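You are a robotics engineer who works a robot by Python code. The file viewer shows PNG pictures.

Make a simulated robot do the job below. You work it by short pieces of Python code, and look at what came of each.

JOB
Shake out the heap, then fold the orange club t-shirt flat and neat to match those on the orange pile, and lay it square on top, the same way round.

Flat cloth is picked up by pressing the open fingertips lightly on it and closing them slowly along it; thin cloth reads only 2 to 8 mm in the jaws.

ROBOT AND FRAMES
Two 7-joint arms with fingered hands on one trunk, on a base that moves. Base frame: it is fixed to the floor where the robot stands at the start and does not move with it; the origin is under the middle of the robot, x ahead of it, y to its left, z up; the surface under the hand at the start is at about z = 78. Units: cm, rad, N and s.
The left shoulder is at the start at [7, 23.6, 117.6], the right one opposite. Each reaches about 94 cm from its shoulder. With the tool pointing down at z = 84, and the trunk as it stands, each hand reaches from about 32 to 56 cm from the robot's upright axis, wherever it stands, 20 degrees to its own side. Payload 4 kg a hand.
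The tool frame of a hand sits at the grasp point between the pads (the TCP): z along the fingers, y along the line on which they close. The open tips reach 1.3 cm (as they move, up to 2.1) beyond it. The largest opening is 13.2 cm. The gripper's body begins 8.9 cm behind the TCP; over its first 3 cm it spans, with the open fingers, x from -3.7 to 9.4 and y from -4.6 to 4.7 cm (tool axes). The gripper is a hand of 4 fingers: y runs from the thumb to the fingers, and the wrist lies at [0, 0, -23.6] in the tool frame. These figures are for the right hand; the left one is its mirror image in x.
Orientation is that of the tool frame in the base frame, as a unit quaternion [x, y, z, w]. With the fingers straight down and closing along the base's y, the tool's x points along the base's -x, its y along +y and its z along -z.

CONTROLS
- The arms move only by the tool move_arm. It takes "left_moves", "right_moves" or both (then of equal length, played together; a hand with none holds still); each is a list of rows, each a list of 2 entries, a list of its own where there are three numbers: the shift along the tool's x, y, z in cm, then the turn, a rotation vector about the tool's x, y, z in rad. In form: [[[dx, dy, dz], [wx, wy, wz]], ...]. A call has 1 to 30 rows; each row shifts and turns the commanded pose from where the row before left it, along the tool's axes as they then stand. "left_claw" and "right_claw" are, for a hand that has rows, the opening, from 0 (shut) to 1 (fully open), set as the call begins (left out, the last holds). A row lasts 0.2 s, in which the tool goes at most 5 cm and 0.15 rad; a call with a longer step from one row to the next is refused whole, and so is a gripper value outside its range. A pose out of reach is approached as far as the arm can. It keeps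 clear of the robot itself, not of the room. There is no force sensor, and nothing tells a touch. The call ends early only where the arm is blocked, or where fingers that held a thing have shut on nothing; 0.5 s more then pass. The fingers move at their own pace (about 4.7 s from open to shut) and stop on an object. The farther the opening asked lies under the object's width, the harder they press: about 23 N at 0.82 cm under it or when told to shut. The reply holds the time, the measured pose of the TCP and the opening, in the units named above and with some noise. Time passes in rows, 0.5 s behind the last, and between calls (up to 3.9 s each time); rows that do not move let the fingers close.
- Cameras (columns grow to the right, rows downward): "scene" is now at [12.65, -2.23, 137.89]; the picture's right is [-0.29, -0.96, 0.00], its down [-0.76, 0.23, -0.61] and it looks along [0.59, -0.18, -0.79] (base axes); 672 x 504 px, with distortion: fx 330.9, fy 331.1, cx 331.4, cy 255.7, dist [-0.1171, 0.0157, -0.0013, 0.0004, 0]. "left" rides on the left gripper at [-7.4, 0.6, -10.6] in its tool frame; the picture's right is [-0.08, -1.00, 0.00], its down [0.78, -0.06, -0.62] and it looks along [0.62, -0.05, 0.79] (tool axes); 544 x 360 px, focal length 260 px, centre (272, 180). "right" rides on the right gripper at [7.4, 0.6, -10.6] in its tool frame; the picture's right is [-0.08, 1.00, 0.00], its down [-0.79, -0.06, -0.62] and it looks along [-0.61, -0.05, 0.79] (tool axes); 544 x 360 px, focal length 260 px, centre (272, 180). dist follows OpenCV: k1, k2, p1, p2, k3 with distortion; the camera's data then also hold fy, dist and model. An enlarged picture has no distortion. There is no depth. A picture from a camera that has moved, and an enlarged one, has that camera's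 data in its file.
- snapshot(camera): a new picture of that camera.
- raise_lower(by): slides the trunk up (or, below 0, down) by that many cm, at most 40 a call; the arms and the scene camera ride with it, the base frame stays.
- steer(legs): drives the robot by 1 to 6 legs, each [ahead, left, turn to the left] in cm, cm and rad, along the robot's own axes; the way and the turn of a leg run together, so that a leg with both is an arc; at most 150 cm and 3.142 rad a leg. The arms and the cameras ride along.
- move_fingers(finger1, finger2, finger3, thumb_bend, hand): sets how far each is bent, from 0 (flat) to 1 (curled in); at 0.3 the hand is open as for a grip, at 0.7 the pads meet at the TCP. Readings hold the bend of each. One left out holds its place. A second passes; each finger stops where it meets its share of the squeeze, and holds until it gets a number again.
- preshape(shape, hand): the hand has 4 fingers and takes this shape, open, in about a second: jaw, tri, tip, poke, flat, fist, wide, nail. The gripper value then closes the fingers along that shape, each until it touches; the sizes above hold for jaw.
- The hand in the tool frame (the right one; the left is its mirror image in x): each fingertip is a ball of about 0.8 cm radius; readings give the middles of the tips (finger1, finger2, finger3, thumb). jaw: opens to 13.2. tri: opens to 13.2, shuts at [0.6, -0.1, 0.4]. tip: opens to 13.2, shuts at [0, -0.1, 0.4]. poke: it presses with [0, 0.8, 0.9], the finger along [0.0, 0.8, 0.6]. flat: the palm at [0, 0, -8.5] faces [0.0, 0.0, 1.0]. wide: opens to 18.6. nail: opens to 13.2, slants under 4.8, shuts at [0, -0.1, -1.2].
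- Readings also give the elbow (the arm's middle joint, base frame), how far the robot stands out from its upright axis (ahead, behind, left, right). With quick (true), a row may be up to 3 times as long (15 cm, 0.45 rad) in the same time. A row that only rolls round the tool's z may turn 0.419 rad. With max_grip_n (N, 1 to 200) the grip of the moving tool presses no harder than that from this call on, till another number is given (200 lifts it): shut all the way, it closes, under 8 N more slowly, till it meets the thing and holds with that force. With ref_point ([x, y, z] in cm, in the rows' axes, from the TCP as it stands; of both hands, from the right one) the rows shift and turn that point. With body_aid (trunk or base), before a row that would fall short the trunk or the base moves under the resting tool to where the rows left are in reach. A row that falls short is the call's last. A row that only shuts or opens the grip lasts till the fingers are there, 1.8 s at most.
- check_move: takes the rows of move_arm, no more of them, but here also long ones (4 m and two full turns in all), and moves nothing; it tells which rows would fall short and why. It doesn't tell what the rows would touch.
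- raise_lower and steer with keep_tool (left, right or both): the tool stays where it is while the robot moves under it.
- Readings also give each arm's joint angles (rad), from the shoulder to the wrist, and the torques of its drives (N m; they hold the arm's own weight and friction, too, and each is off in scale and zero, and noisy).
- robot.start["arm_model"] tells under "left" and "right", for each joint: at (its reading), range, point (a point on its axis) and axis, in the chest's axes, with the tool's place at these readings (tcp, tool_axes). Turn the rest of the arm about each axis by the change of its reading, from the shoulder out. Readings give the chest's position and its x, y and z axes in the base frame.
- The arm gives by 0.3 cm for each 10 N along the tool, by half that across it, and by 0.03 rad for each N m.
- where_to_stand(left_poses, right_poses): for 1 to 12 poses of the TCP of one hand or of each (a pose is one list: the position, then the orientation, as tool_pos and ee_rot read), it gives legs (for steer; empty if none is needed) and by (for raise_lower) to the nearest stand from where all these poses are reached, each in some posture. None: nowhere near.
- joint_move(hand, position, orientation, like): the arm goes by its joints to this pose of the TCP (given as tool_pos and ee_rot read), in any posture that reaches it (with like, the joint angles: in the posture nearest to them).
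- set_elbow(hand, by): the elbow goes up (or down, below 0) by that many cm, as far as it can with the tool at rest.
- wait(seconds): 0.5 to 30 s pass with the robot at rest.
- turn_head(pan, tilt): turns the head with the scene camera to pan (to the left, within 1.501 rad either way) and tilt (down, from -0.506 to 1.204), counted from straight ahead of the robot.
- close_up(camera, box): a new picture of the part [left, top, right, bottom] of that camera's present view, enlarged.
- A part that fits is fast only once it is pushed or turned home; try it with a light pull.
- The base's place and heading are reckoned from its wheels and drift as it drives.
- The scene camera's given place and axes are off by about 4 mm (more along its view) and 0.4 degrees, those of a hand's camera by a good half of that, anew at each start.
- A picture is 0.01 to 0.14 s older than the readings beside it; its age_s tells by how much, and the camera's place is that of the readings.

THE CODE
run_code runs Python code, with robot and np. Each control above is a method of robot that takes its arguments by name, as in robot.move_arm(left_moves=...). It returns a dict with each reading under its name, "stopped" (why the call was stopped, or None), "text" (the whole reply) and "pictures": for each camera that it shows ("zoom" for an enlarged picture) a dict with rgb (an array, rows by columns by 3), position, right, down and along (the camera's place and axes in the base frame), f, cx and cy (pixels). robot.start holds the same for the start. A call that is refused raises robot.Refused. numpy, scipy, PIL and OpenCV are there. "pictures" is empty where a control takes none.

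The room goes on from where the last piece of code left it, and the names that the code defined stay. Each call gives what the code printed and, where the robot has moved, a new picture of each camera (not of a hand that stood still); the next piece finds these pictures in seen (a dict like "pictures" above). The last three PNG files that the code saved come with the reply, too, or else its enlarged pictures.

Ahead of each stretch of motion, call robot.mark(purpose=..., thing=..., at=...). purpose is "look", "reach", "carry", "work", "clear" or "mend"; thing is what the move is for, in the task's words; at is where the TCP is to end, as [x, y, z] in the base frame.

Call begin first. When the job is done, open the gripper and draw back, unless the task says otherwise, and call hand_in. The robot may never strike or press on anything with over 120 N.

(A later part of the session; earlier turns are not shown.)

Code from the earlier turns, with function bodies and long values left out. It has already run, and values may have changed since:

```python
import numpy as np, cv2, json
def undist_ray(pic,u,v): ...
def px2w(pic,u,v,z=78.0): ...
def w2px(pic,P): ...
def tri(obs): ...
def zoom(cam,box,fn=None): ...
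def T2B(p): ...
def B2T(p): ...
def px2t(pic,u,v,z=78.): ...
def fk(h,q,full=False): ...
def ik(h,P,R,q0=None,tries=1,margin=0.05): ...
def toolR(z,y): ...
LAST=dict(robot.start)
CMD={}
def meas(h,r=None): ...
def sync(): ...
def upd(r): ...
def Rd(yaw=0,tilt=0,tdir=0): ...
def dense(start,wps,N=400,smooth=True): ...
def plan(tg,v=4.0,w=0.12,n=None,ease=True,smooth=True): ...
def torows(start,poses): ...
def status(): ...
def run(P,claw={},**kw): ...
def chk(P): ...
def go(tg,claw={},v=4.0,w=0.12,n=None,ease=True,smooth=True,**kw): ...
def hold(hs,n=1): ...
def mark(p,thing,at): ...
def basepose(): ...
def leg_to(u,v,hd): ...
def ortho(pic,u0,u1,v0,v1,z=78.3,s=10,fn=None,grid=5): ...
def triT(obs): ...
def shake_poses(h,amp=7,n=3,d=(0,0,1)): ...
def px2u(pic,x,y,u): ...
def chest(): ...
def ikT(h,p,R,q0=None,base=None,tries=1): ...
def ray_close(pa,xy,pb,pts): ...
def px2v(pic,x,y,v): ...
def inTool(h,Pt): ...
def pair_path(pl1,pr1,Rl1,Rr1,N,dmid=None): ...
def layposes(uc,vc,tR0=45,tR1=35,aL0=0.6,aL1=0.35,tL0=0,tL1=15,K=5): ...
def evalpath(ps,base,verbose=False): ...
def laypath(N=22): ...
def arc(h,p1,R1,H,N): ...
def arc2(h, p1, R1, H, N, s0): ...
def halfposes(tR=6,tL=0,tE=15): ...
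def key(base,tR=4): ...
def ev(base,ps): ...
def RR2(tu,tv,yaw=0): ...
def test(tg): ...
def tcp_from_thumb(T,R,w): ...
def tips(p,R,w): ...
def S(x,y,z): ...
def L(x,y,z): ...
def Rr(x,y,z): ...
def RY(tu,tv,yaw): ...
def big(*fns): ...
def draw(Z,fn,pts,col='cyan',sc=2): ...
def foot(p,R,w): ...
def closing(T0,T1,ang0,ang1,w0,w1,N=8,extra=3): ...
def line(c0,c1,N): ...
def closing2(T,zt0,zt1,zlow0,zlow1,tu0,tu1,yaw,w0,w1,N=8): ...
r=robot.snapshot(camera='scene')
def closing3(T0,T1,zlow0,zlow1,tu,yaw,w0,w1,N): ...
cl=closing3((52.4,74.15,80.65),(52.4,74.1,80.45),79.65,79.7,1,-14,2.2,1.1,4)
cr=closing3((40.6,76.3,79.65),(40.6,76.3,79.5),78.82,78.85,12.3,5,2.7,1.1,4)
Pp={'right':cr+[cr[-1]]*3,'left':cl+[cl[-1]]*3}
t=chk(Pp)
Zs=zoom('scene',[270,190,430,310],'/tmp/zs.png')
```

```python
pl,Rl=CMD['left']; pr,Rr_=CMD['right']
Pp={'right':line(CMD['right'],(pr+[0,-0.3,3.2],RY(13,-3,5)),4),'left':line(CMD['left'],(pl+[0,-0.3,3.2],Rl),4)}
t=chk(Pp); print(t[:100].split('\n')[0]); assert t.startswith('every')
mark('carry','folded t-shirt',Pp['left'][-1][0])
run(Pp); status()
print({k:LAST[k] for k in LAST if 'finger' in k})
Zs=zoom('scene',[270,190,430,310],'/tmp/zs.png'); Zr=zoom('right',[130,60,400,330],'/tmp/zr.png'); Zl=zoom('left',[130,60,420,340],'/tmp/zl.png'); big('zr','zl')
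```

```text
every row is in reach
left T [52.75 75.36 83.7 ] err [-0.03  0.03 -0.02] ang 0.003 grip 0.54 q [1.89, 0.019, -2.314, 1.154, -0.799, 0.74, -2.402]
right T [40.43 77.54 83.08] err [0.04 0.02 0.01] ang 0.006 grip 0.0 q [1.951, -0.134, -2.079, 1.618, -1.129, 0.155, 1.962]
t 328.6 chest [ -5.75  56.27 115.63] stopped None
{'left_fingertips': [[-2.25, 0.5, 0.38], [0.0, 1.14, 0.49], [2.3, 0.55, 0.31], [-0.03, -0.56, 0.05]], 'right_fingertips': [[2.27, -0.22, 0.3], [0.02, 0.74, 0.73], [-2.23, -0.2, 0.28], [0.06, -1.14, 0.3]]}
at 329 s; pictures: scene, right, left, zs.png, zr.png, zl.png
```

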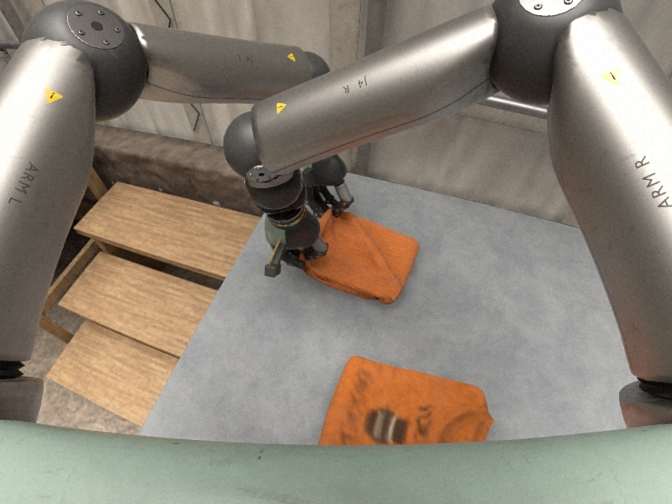

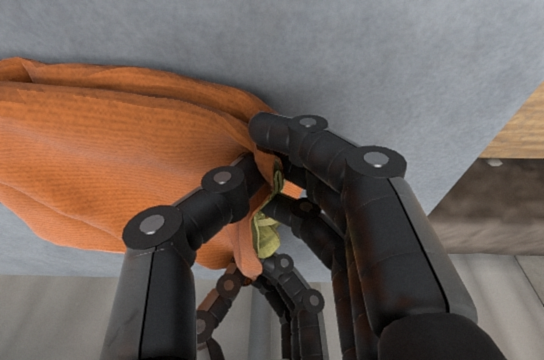

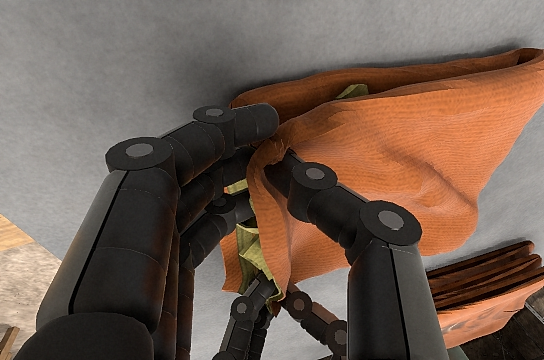

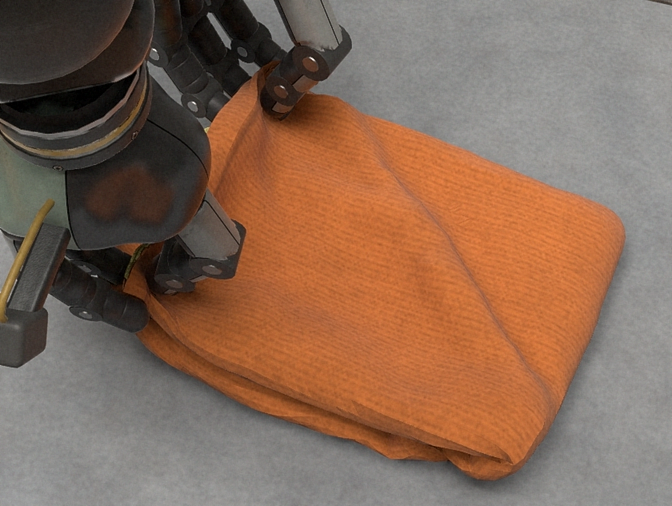

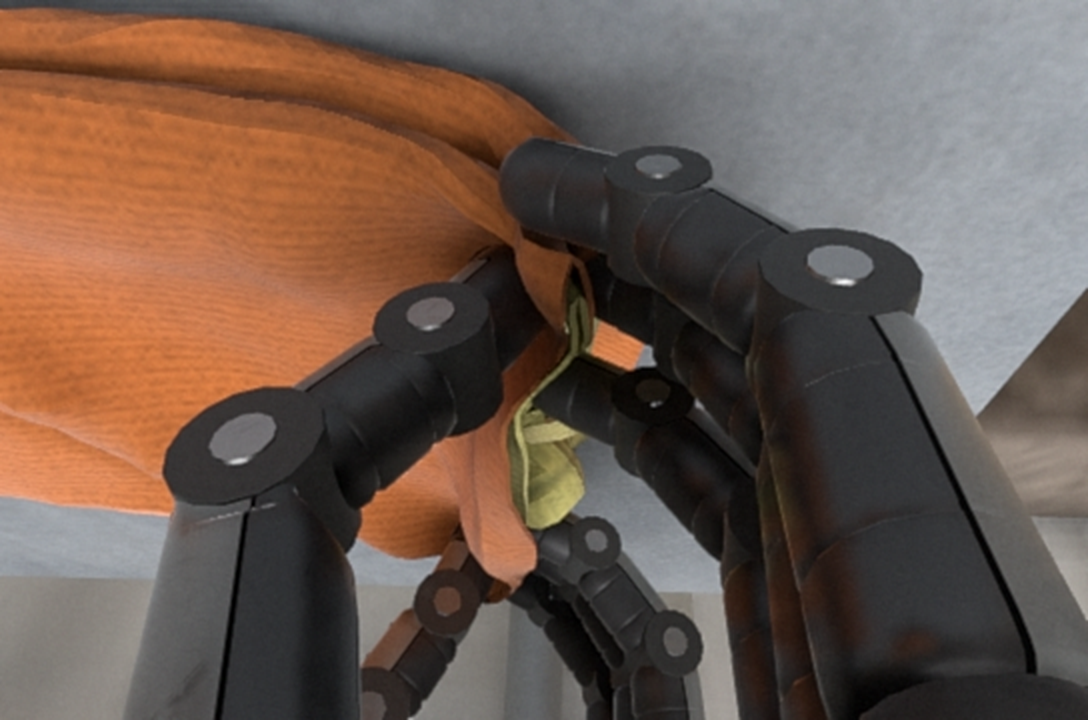

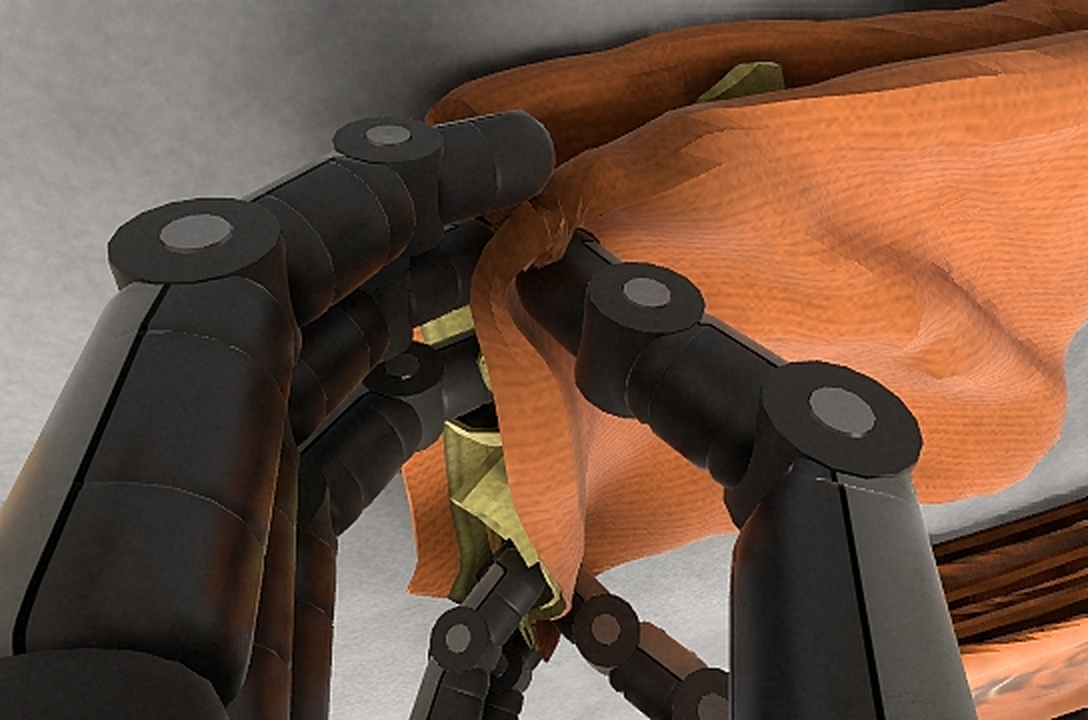

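```python
print('near collar tip',triT([(Zl,410/2,593/2),(Zr,645/2,343/2)]))
for z in (78.5,80,81,82): print(z,L(410,593,z),Rr(645,343,z),L(430,110,z),Rr(490,82,z), np.round(px2t(Zs,155,355,z),1))
print(tips(*meas('right'),0),tips(*meas('left'),0.5))
Zr2=zoom('right',[220,100,340,200],'/tmp/zr.png'); Zl2=zoom('left',[190,220,340,345],'/tmp/zl.png'); Zs2=zoom('scene',[280,235,345,295],'/tmp/zs.png'); big('zr','zl')
```

```text
near collar tip (array([42.55, 79.99, 83.14]), array([0.81, 0.81]))
78.5 [34.4 82.7 78.5] [48.4 80.  78.5] [54.3 76.5 78.5] [39.2 75.8 78.5] [38.5 76.2 78.5]
80 [37.  82.1 80. ] [46.4 79.7 80. ] [54.9 76.5 80. ] [38.3 76.  80. ] [37.7 75.8 80. ]
81 [38.6 81.7 81. ] [45.  79.5 81. ] [55.3 76.5 81. ] [37.6 76.2 81. ] [37.1 75.5 81. ]
82 [40.3 81.3 82. ] [43.7 79.4 82. ] [55.7 76.5 82. ] [37.  76.3 82. ] [36.5 75.2 82. ]
[array([38.24, 78.11, 82.05]), array([40.48, 78.3 , 82.56]), array([42.71, 78.5 , 83.07]), array([40.59, 76.56, 82.71])] [array([50.74, 76.77, 82.94]), array([52.97, 76.22, 82.98]), array([55.21, 75.66, 83.02]), array([52.44, 74.11, 83.56])]
at 329 s; pictures: zs.png, zr.png, zl.png
```

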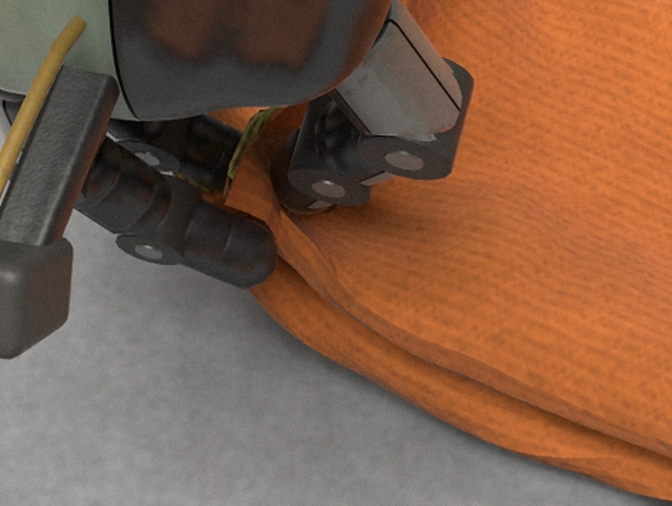

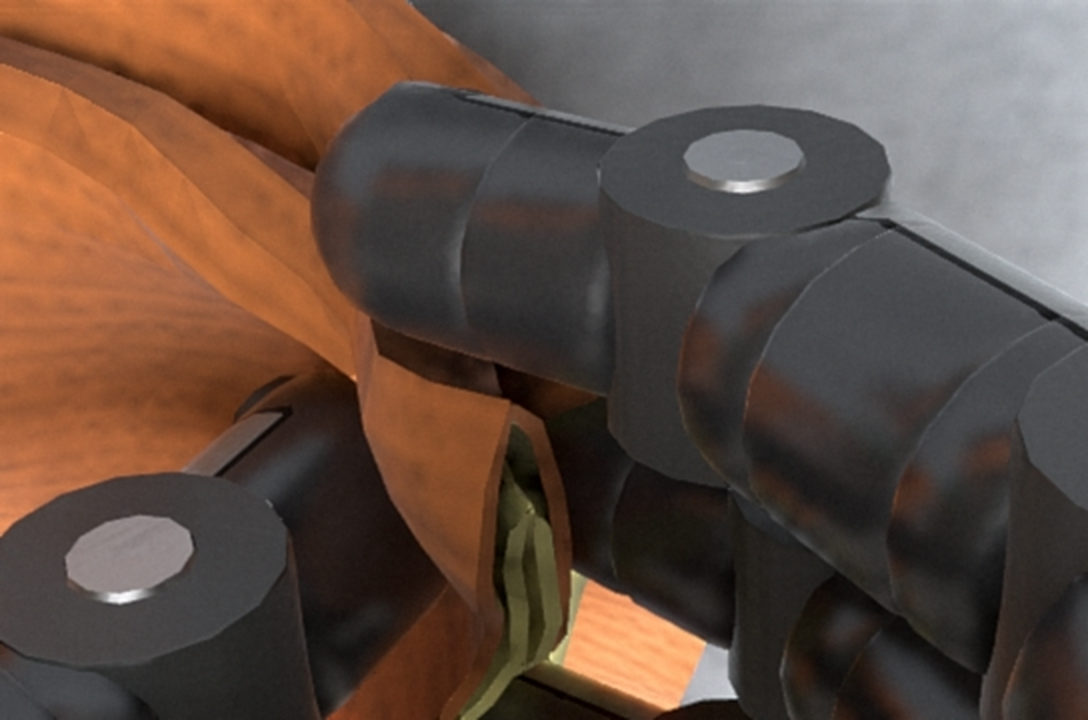

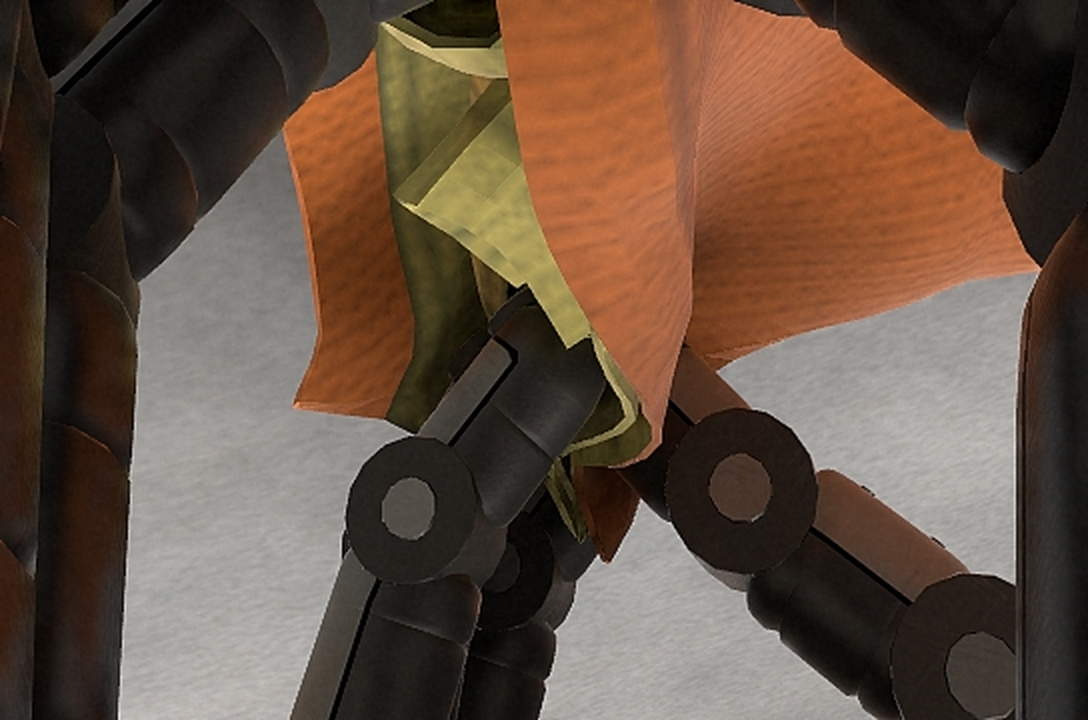

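```python
TL=np.array((52.0,72.3,80.9)); wL=0.57*13.2
pr,Rr_=CMD['right']
for tuR,zR,yL,tuL in [(22,82.5,-20,0),(26,82.5,-20,0),(22,81.5,-20,0),(26,81.5,-20,1),(30,82.5,-20,0),(26,82.5,-15,1)]:
    Rb=RY(tuL,-9,yL); b=tcp_from_thumb(TL,Rb,wL); Rb2=RY(tuL,-20,yL); b2=tcp_from_thumb(TL,Rb2,1.2)
    cR=(np.array((pr[0],pr[1],zR)),RY(tuR,-2,5))
    Lp=line(CMD['left'],(b+[0,0,3.5],Rb),6)+line((b+[0,0,3.5],Rb),(b,Rb),4)+line((b,Rb),(b2,Rb2),8)
    Rp=line(CMD['right'],cR,6)+[cR]*12
    print((tuR,zR,yL,tuL),chk({'left':Lp,'right':Rp})[:170].split('\n')[0])
print(tips(b,Rb,wL))
```

```text
(22, 82.5, -20, 0) every row is in reach
(26, 82.5, -20, 0) every row is in reach
(22, 81.5, -20, 0) every row is in reach
(26, 81.5, -20, 1) every row is in reach
(30, 82.5, -20, 0) every row is in reach
(26, 82.5, -15, 1) every row is in reach
[array([52.17, 81.72, 79.33]), array([54.39, 81.13, 79.37]), array([56.61, 80.53, 79.41]), array([52. , 72.3, 80.9])]
at 329 s; pictures: scene
```

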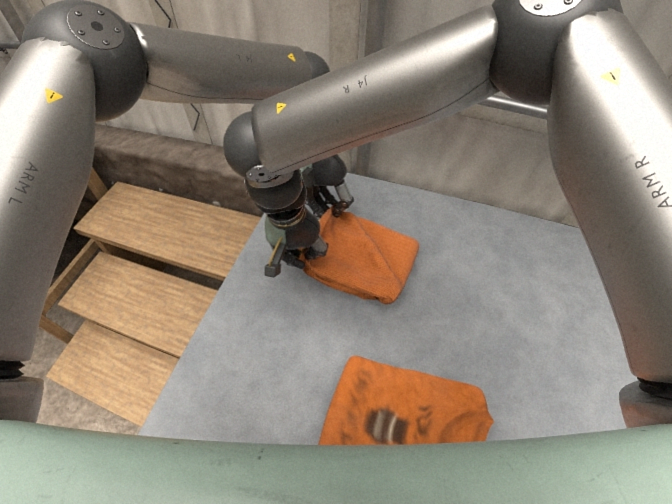

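```python
pl,Rl=CMD['left']
cR=(np.array((pr[0],pr[1]+0.3,82.5)),RY(22,-2,5))
c1=(pl+[0.8,0.8,-0.5],RY(0,-12,-16))
Pp={'left':line(CMD['left'],c1,4),'right':line(CMD['right'],cR,4)}
t=chk(Pp); print(t[:100].split('\n')[0]); assert t.startswith('every')
Rb=RY(0,-8,-20); b=tcp_from_thumb(TL,Rb,wL); print(b)
mark('mend','far shoulder corner of the folded t-shirt',b)
run(Pp)
Pp={'left':line(c1,(c1[0]+[0.1,0.6,0.1],RY(0,-10,-17)),4)+line((c1[0]+[0.1,0.6,0.1],RY(0,-10,-17)),(b+[0,0,3.6],Rb),7)}
t=chk(Pp); print(t[:100].split('\n')[0]); assert t.startswith('every')
run(Pp,claw={'left':0.57}); status()
Zs=zoom('scene',[270,190,430,310],'/tmp/zs.png'); Zr=zoom('right',[100,60,400,330],'/tmp/zr.png'); Zl=zoom('left',[130,60,420,340],'/tmp/zl.png'); big('zr','zl')
```

```text
every row is in reach
[53.62 76.76 80.66]
every row is in reach
left T [53.56 76.76 84.22] err [-0.07  0.01 -0.04] ang 0.009 grip 7.51 q [1.92, -0.068, -2.409, 1.087, -0.81, 0.799, -2.494]
right T [40.38 77.81 82.49] err [-0.   -0.01 -0.01] ang 0.003 grip 0.0 q [1.957, -0.192, -2.096, 1.691, -1.155, -0.01, 2.084]
t 333.0 chest [ -5.76  56.25 115.63] stopped None
at 333 s; pictures: scene, right, left, zs.png, zr.png, zl.png
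```

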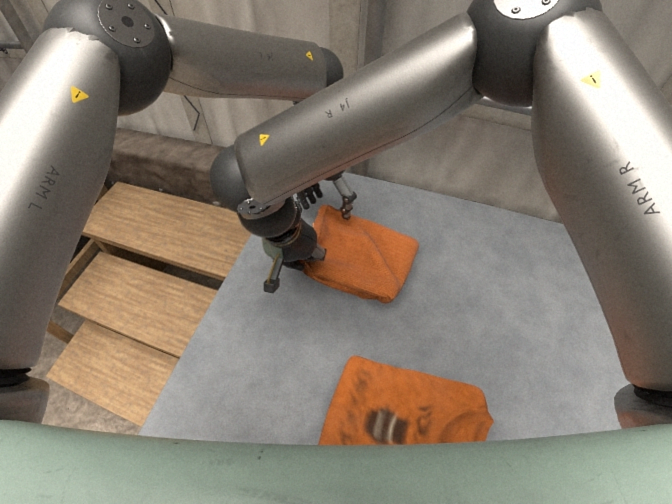

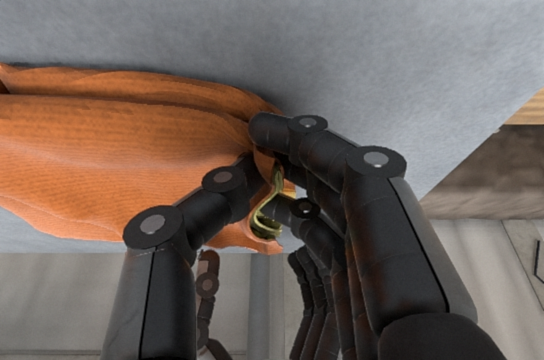

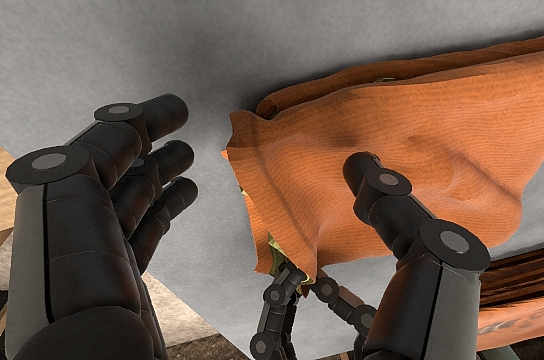

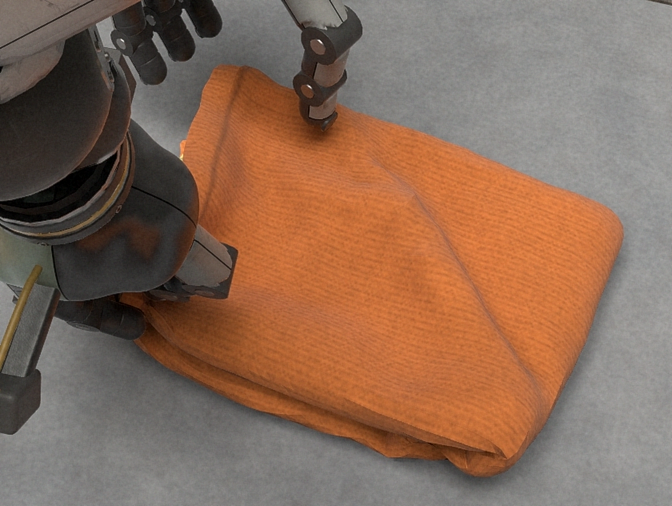

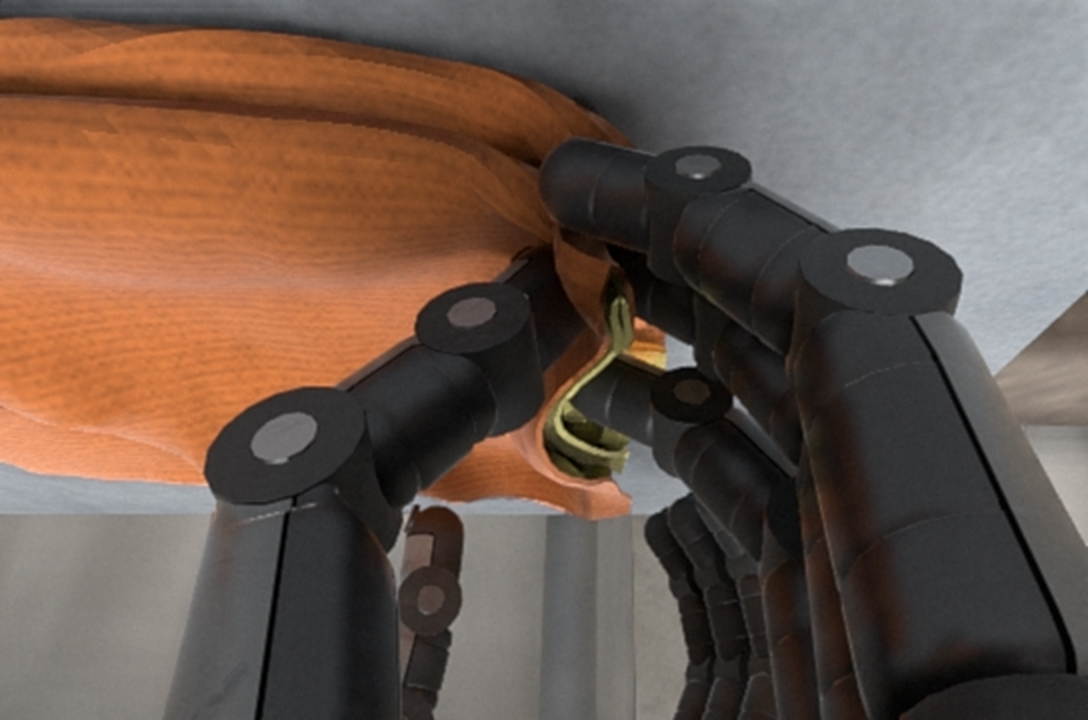

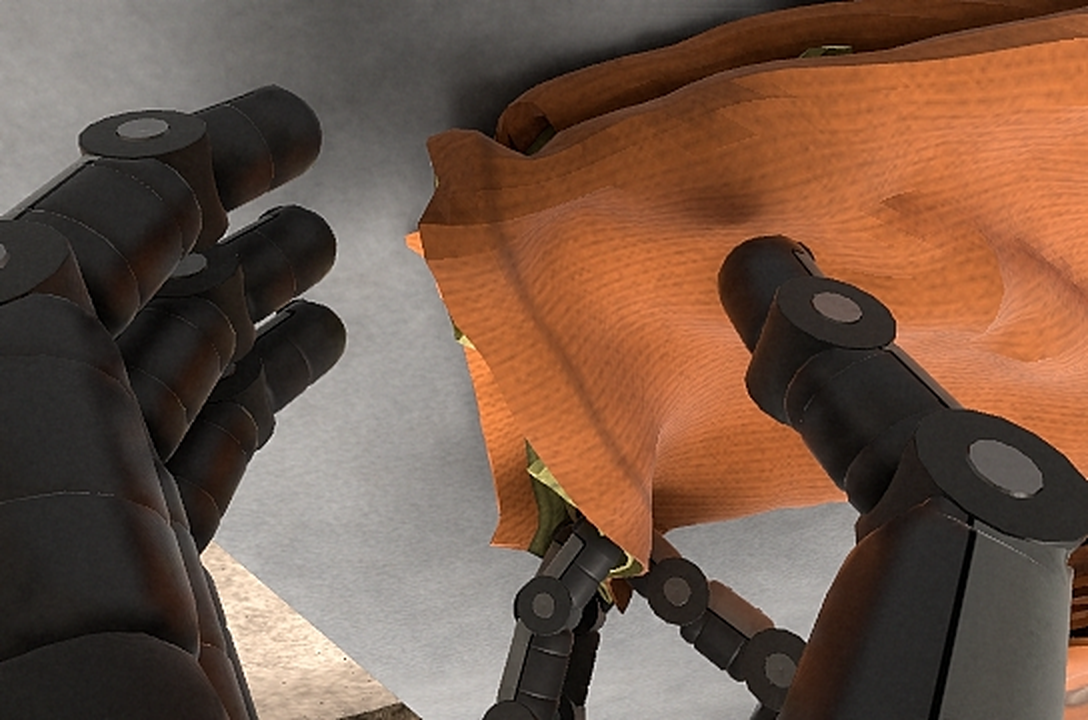

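```python
print('hem far corner',triT([(Zl,432/2,136/2),(Zs,222,65)]),triT([(Zl,420/2,225/2),(Zs,207,80),(Zr,632/2,515/2)]))
print('collar tip',triT([(Zl,405/2,238/2),(Zs,181,142)]),L(405,238,78.9),'shoulder',L(505,105,79.7),L(497,140,79.5))
print('near collar',L(492,545,81.5))
Rb2=RY(0,-19,-20); b2=tcp_from_thumb(TL,Rb2,1.0)
draw(Zl,'/tmp/zl.png',foot(b,Rb,wL)+foot(b2,Rb2,1.0))
print(tips(b,Rb,wL),tips(b2,Rb2,1.0))
```

```text
hem far corner (array([55.52, 78.3 , 81.31]), array([0.24, 0.24])) (array([53.97, 78.78, 82.66]), array([0.39, 0.72, 0.71]))
collar tip (array([51.87, 79.96, 78.56]), array([0.25, 0.25])) [52.  80.1 78.9] shoulder [55.1 76.4 79.7] [54.2 76.9 79.5]
near collar [40.7 81.4 81.5]
[array([52.98, 81.71, 79.53]), array([55.14, 80.92, 79.53]), array([57.3 , 80.13, 79.53]), array([52. , 72.3, 80.9])] [array([50.72, 75.51, 79.93]), array([52.88, 74.72, 79.93]), array([55.04, 73.93, 79.93]), array([52. , 72.3, 80.9])]
at 333 s; pictures: zl.png
```

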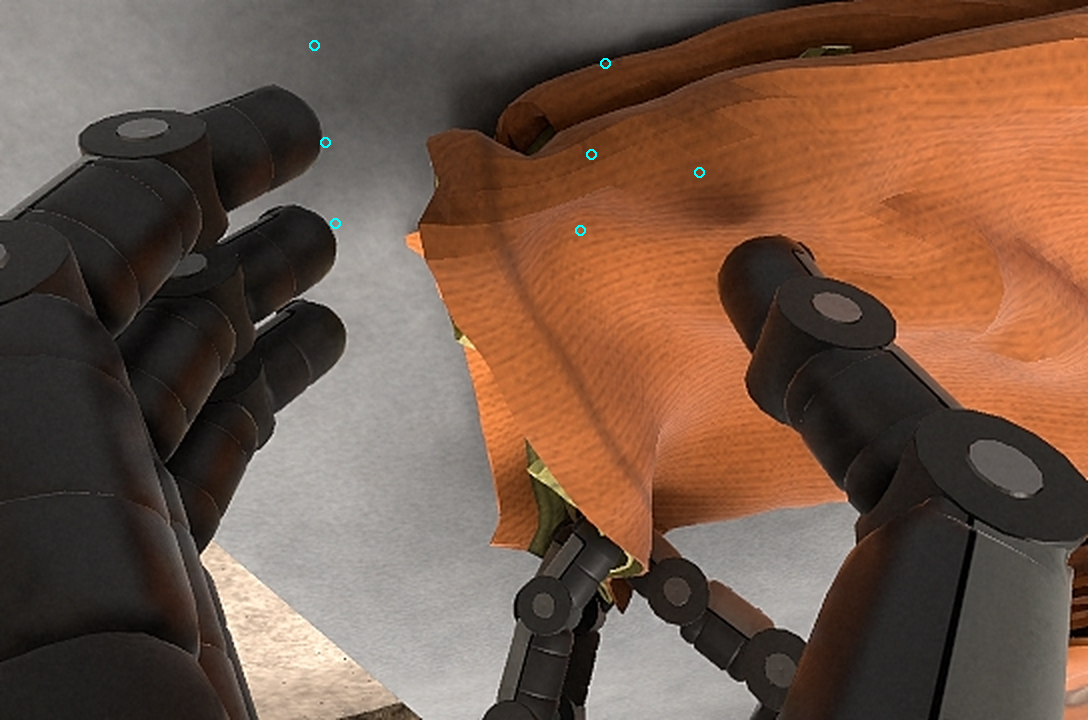

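```python
TL=np.array((52.0,72.2,81.0)); Rb=RY(0,-8.8,-20); b=tcp_from_thumb(TL,Rb,wL); print(tips(b,Rb,wL))
P1=plan({'left':[(b,Rb)]},v=1.2)
t=chk(P1); print(t[:100].split('\n')[0]); assert t.startswith('every')
run(P1); status()
cl=closing3(TL,TL-[0,0,0.1],79.5,79.45,0,-20,wL,3.6,7)
t=chk({'left':cl}); print(t[:100].split('\n')[0]); assert t.startswith('every')
run({'left':cl},claw={'left':3.6/13.2},max_grip_n=16); status()
print({k:LAST[k] for k in LAST if 'finger' in k})
Zs=zoom('scene',[270,190,430,310],'/tmp/zs.png'); Zl=zoom('left',[130,60,420,340],'/tmp/zl.png'); big('zl')
```

```text
[array([52.97, 81.59, 79.5 ]), array([55.13, 80.8 , 79.5 ]), array([57.29, 80.01, 79.5 ]), array([52. , 72.2, 81. ])]
every row is in reach
left T [53.58 76.74 80.67] err [-0.04  0.08 -0.02] ang 0.009 grip 7.55 q [1.852, -0.072, -2.423, 1.061, -0.773, 0.759, -2.492]
right T [40.38 77.82 82.5 ] err [-0.01 -0.    0.  ] ang 0.003 grip 0.0 q [1.957, -0.192, -2.096, 1.691, -1.155, -0.01, 2.086]
t 334.4 chest [ -5.78  56.27 115.64] stopped None
-9.3 -9.9 -10.6 -11.4 -12.4 -13.5 -14.9 
every row is in reach
left T [52.89 74.86 80.62] err [-0.06  0.05  0.03] ang 0.008 grip 2.48 q [1.826, -0.04, -2.381, 1.056, -0.742, 0.81, -2.494]
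right T [40.37 77.84 82.49] err [-0.02  0.02 -0.01] ang 0.003 grip 0.0 q [1.957, -0.192, -2.096, 1.691, -1.155, -0.01, 2.084]
t 336.3 chest [ -5.78  56.29 115.64] stopped None
{'left_fingertips': [[-2.29, 1.81, 0.36], [-0.01, 1.94, 0.51], [2.26, 1.85, 0.42], [0.05, -1.84, 0.22]], 'right_fingertips': [[2.27, -0.22, 0.3], [0.06, 0.94, 0.7], [-2.23, -0.2, 0.28], [0.04, -1.05, 0.25]]}
at 336 s; pictures: scene, left, zs.png, zl.png
```

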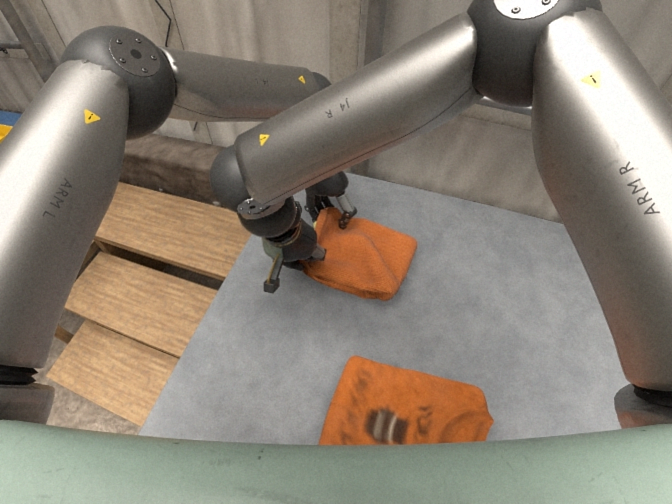

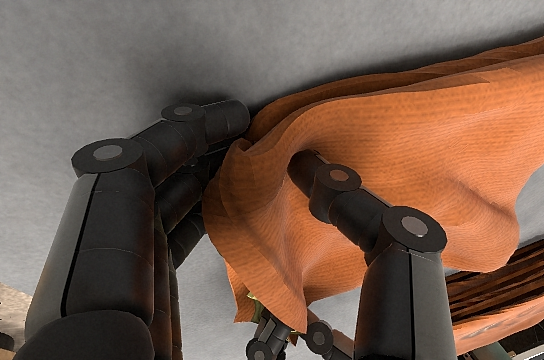

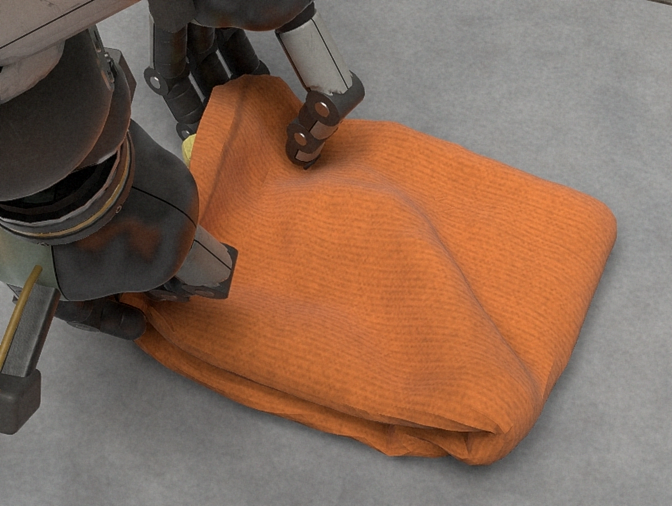

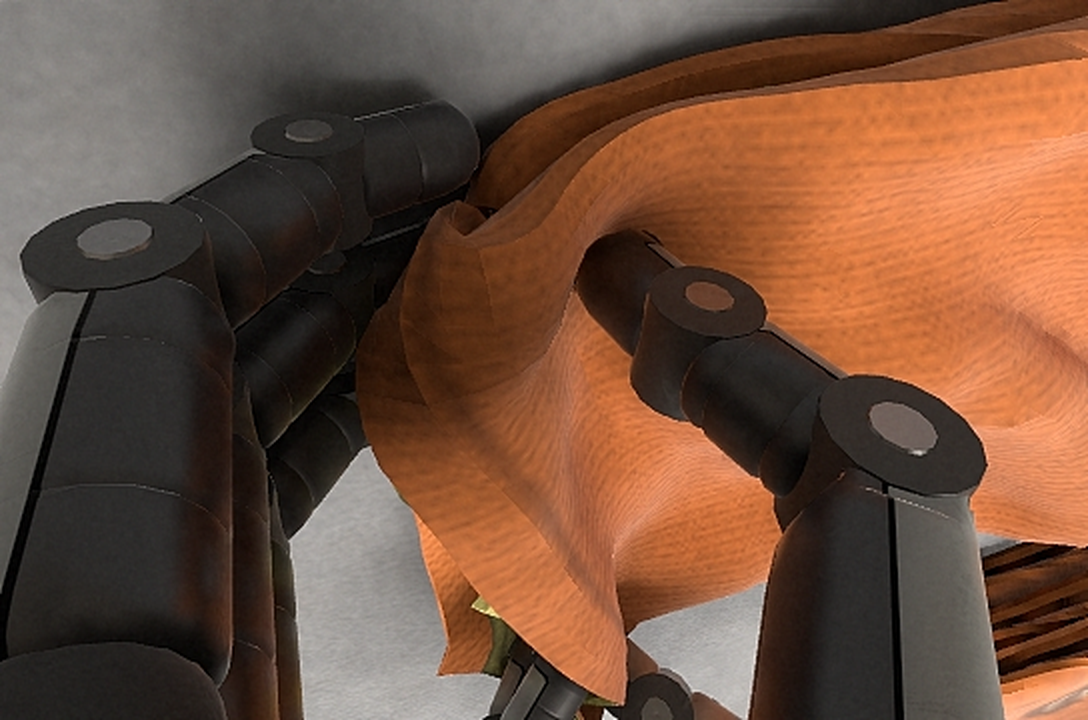

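```python
Zr=zoom('right',[200,150,360,300],'/tmp/zr.png'); Zs2=zoom('scene',[295,195,360,245],'/tmp/zs.png'); Zl2=zoom('left',[190,85,330,200],'/tmp/zl.png'); big('zr','zl')
print(LAST['left_joint torques'], tips(*meas('left'),2.2))
```

```text
[24.21, 1.92, 5.09, -4.43, 0.43, 0.2, 0.08] [array([51.31, 77.24, 79.66]), array([53.47, 76.46, 79.67]), array([55.63, 75.68, 79.67]), array([52.18, 72.88, 80.73])]
at 336 s; pictures: zs.png, zr.png, zl.png
```

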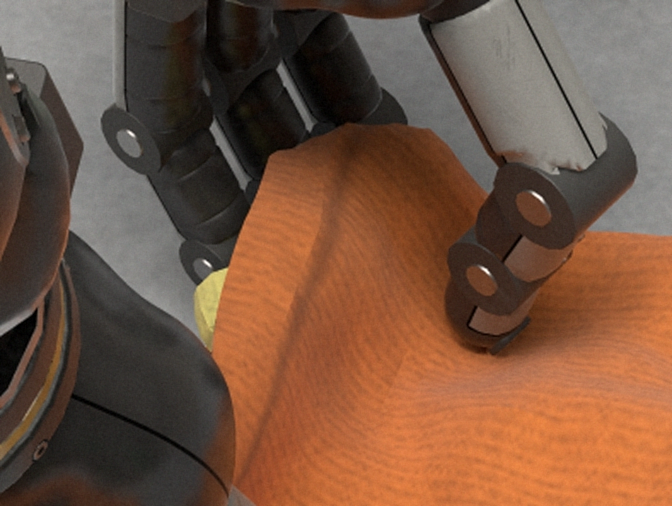

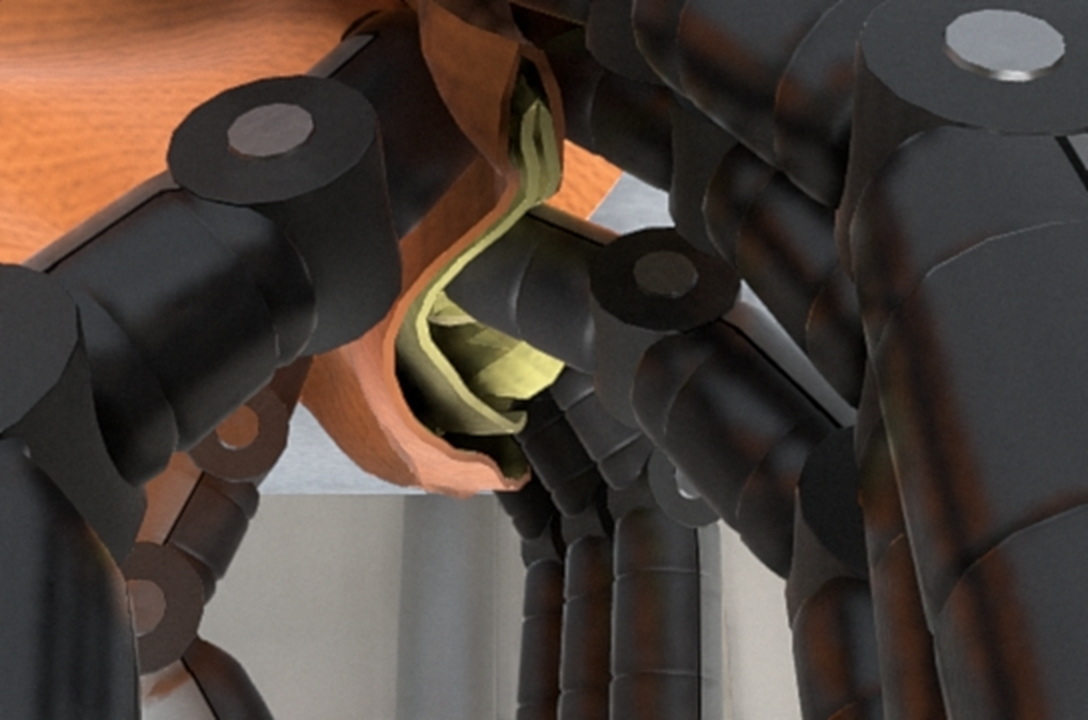

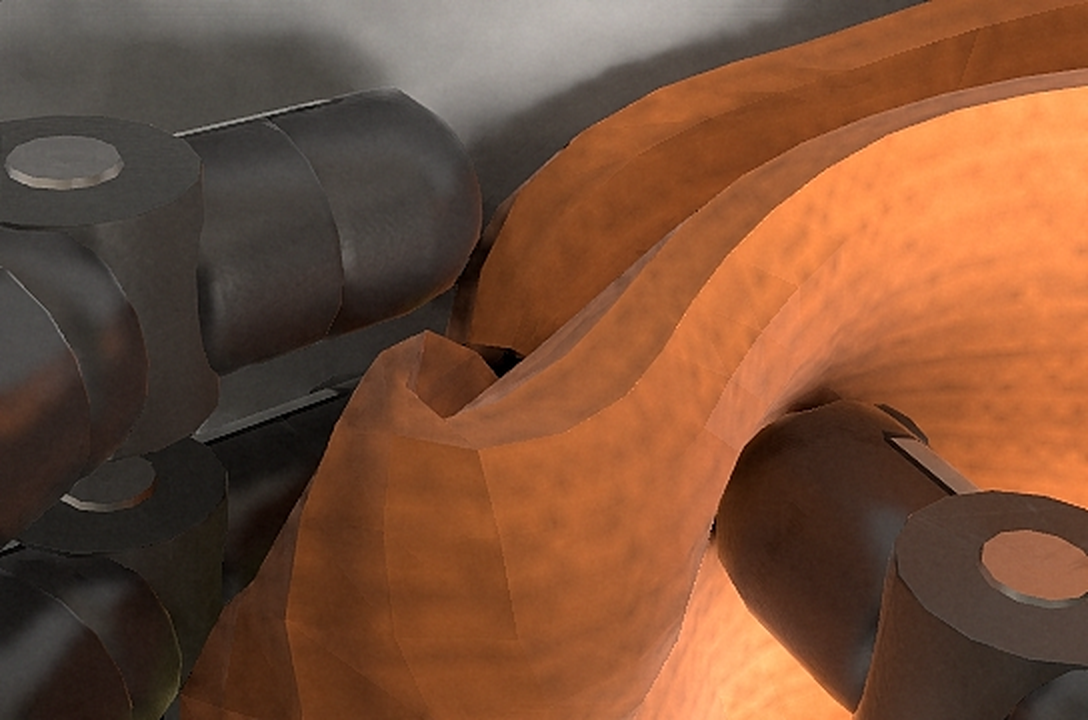

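```python
cl=closing3((52.18,72.88,80.7),(52.0,72.2,80.3),79.4,79.4,0,-20,2.4,0.7,4)
cl=[(p,R) for p,R in cl]
t=chk({'left':cl}); print(t[:100].split('\n')[0]); assert t.startswith('every')
run({'left':cl+[cl[-1]]*3},claw={'left':0},max_grip_n=16); status()
print({k:LAST[k] for k in LAST if 'finger' in k})
Zs=zoom('scene',[270,190,430,310],'/tmp/zs.png'); Zl=zoom('left',[130,60,420,340],'/tmp/zl.png'); big('zl')
```

```text
-17.6 -18.1 -18.8 -19.7 
every row is in reach
left T [52.44 73.54 80.34] err [-0.03  0.04  0.09] ang 0.003 grip 1.22 q [1.791, -0.021, -2.354, 1.033, -0.716, 0.86, -2.499]
right T [40.37 77.83 82.49] err [-0.02  0.01 -0.01] ang 0.003 grip 0.0 q [1.957, -0.192, -2.096, 1.691, -1.155, -0.01, 2.084]
t 338.4 chest [ -5.8   56.28 115.64] stopped None
{'left_fingertips': [[-2.29, 0.78, 0.34], [0.03, 1.36, 0.51], [2.32, 0.78, 0.34], [0.03, -0.89, -0.1]], 'right_fingertips': [[2.27, -0.22, 0.3], [0.06, 0.94, 0.7], [-2.23, -0.2, 0.28], [0.04, -1.05, 0.25]]}
at 338 s; pictures: scene, left, zs.png, zl.png
```

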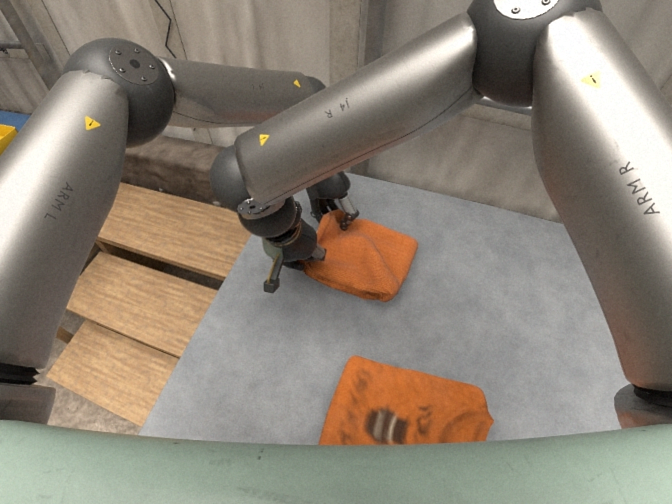

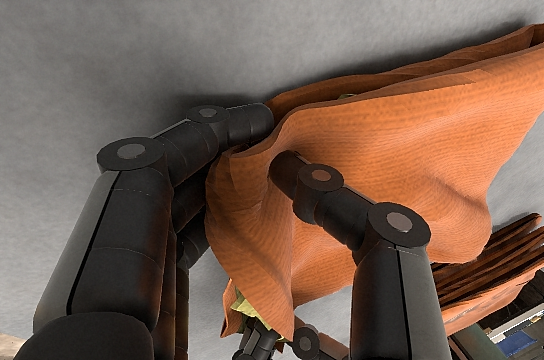

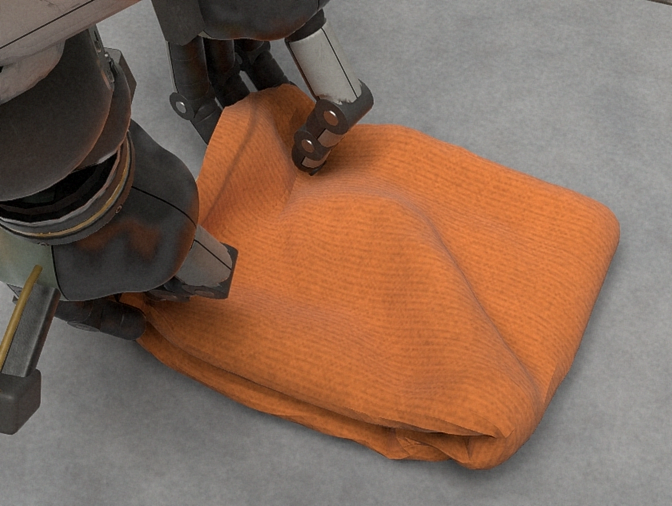

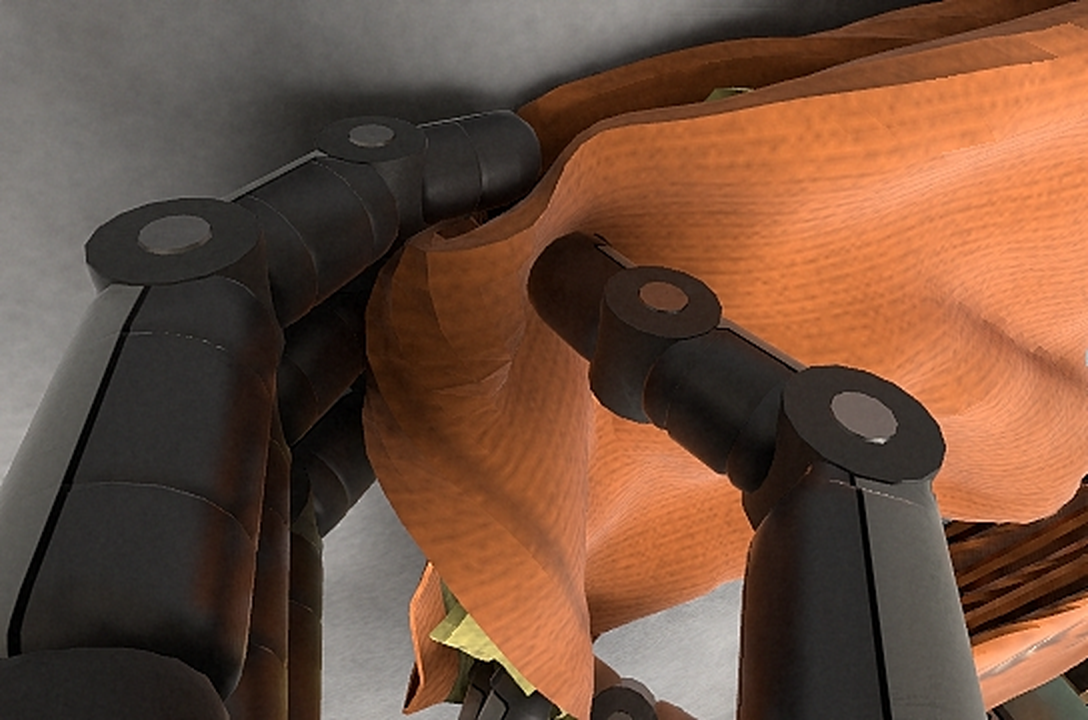

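```python
pl,Rl=CMD['left']; pr,Rr_=CMD['right']
cL=(np.array((52.4,72.3,87.0)),RY(0,-14,-14)); cR=(np.array((40.2,75.8,88.2)),RY(20,-5,2))
P=plan({'left':[(pl+[0,-0.1,2.2],Rl),cL],'right':[(pr+[0,-0.1,0.8],Rr_),cR]},v=1.6)
t=chk(P); print(len(P['left']),t[:100].split('\n')[0]); assert t.startswith('every')
mark('carry','folded t-shirt',cL[0])
run(P); status()
print({k:LAST[k] for k in LAST if 'finger' in k})
Zs=zoom('scene',[270,180,430,310],'/tmp/zs.png'); Zr=zoom('right',[100,20,400,300],'/tmp/zr.png'); Zl=zoom('left',[130,20,470,300],'/tmp/zl.png'); big('zr','zl')
```

```text
7 every row is in reach
left T [52.35 72.32 86.98] err [-0.05  0.02 -0.02] ang 0.004 grip 0.78 q [1.943, -0.021, -2.285, 1.161, -0.822, 0.799, -2.356]
right T [40.18 75.79 88.18] err [-0.02 -0.01 -0.02] ang 0.006 grip 0.0 q [2.061, -0.141, -2.018, 1.723, -1.246, 0.148, 2.101]
t 340.3 chest [ -5.78  56.27 115.65] stopped None
{'left_fingertips': [[-2.22, 0.41, 0.27], [0.03, 1.36, 0.51], [2.27, 0.61, 0.38], [0.04, -0.66, 0.0]], 'right_fingertips': [[2.27, -0.22, 0.3], [0.06, 0.94, 0.7], [-2.27, -0.27, 0.25], [0.04, -1.05, 0.25]]}
at 341 s; pictures: scene, right, left, zs.png, zr.png, zl.png
```

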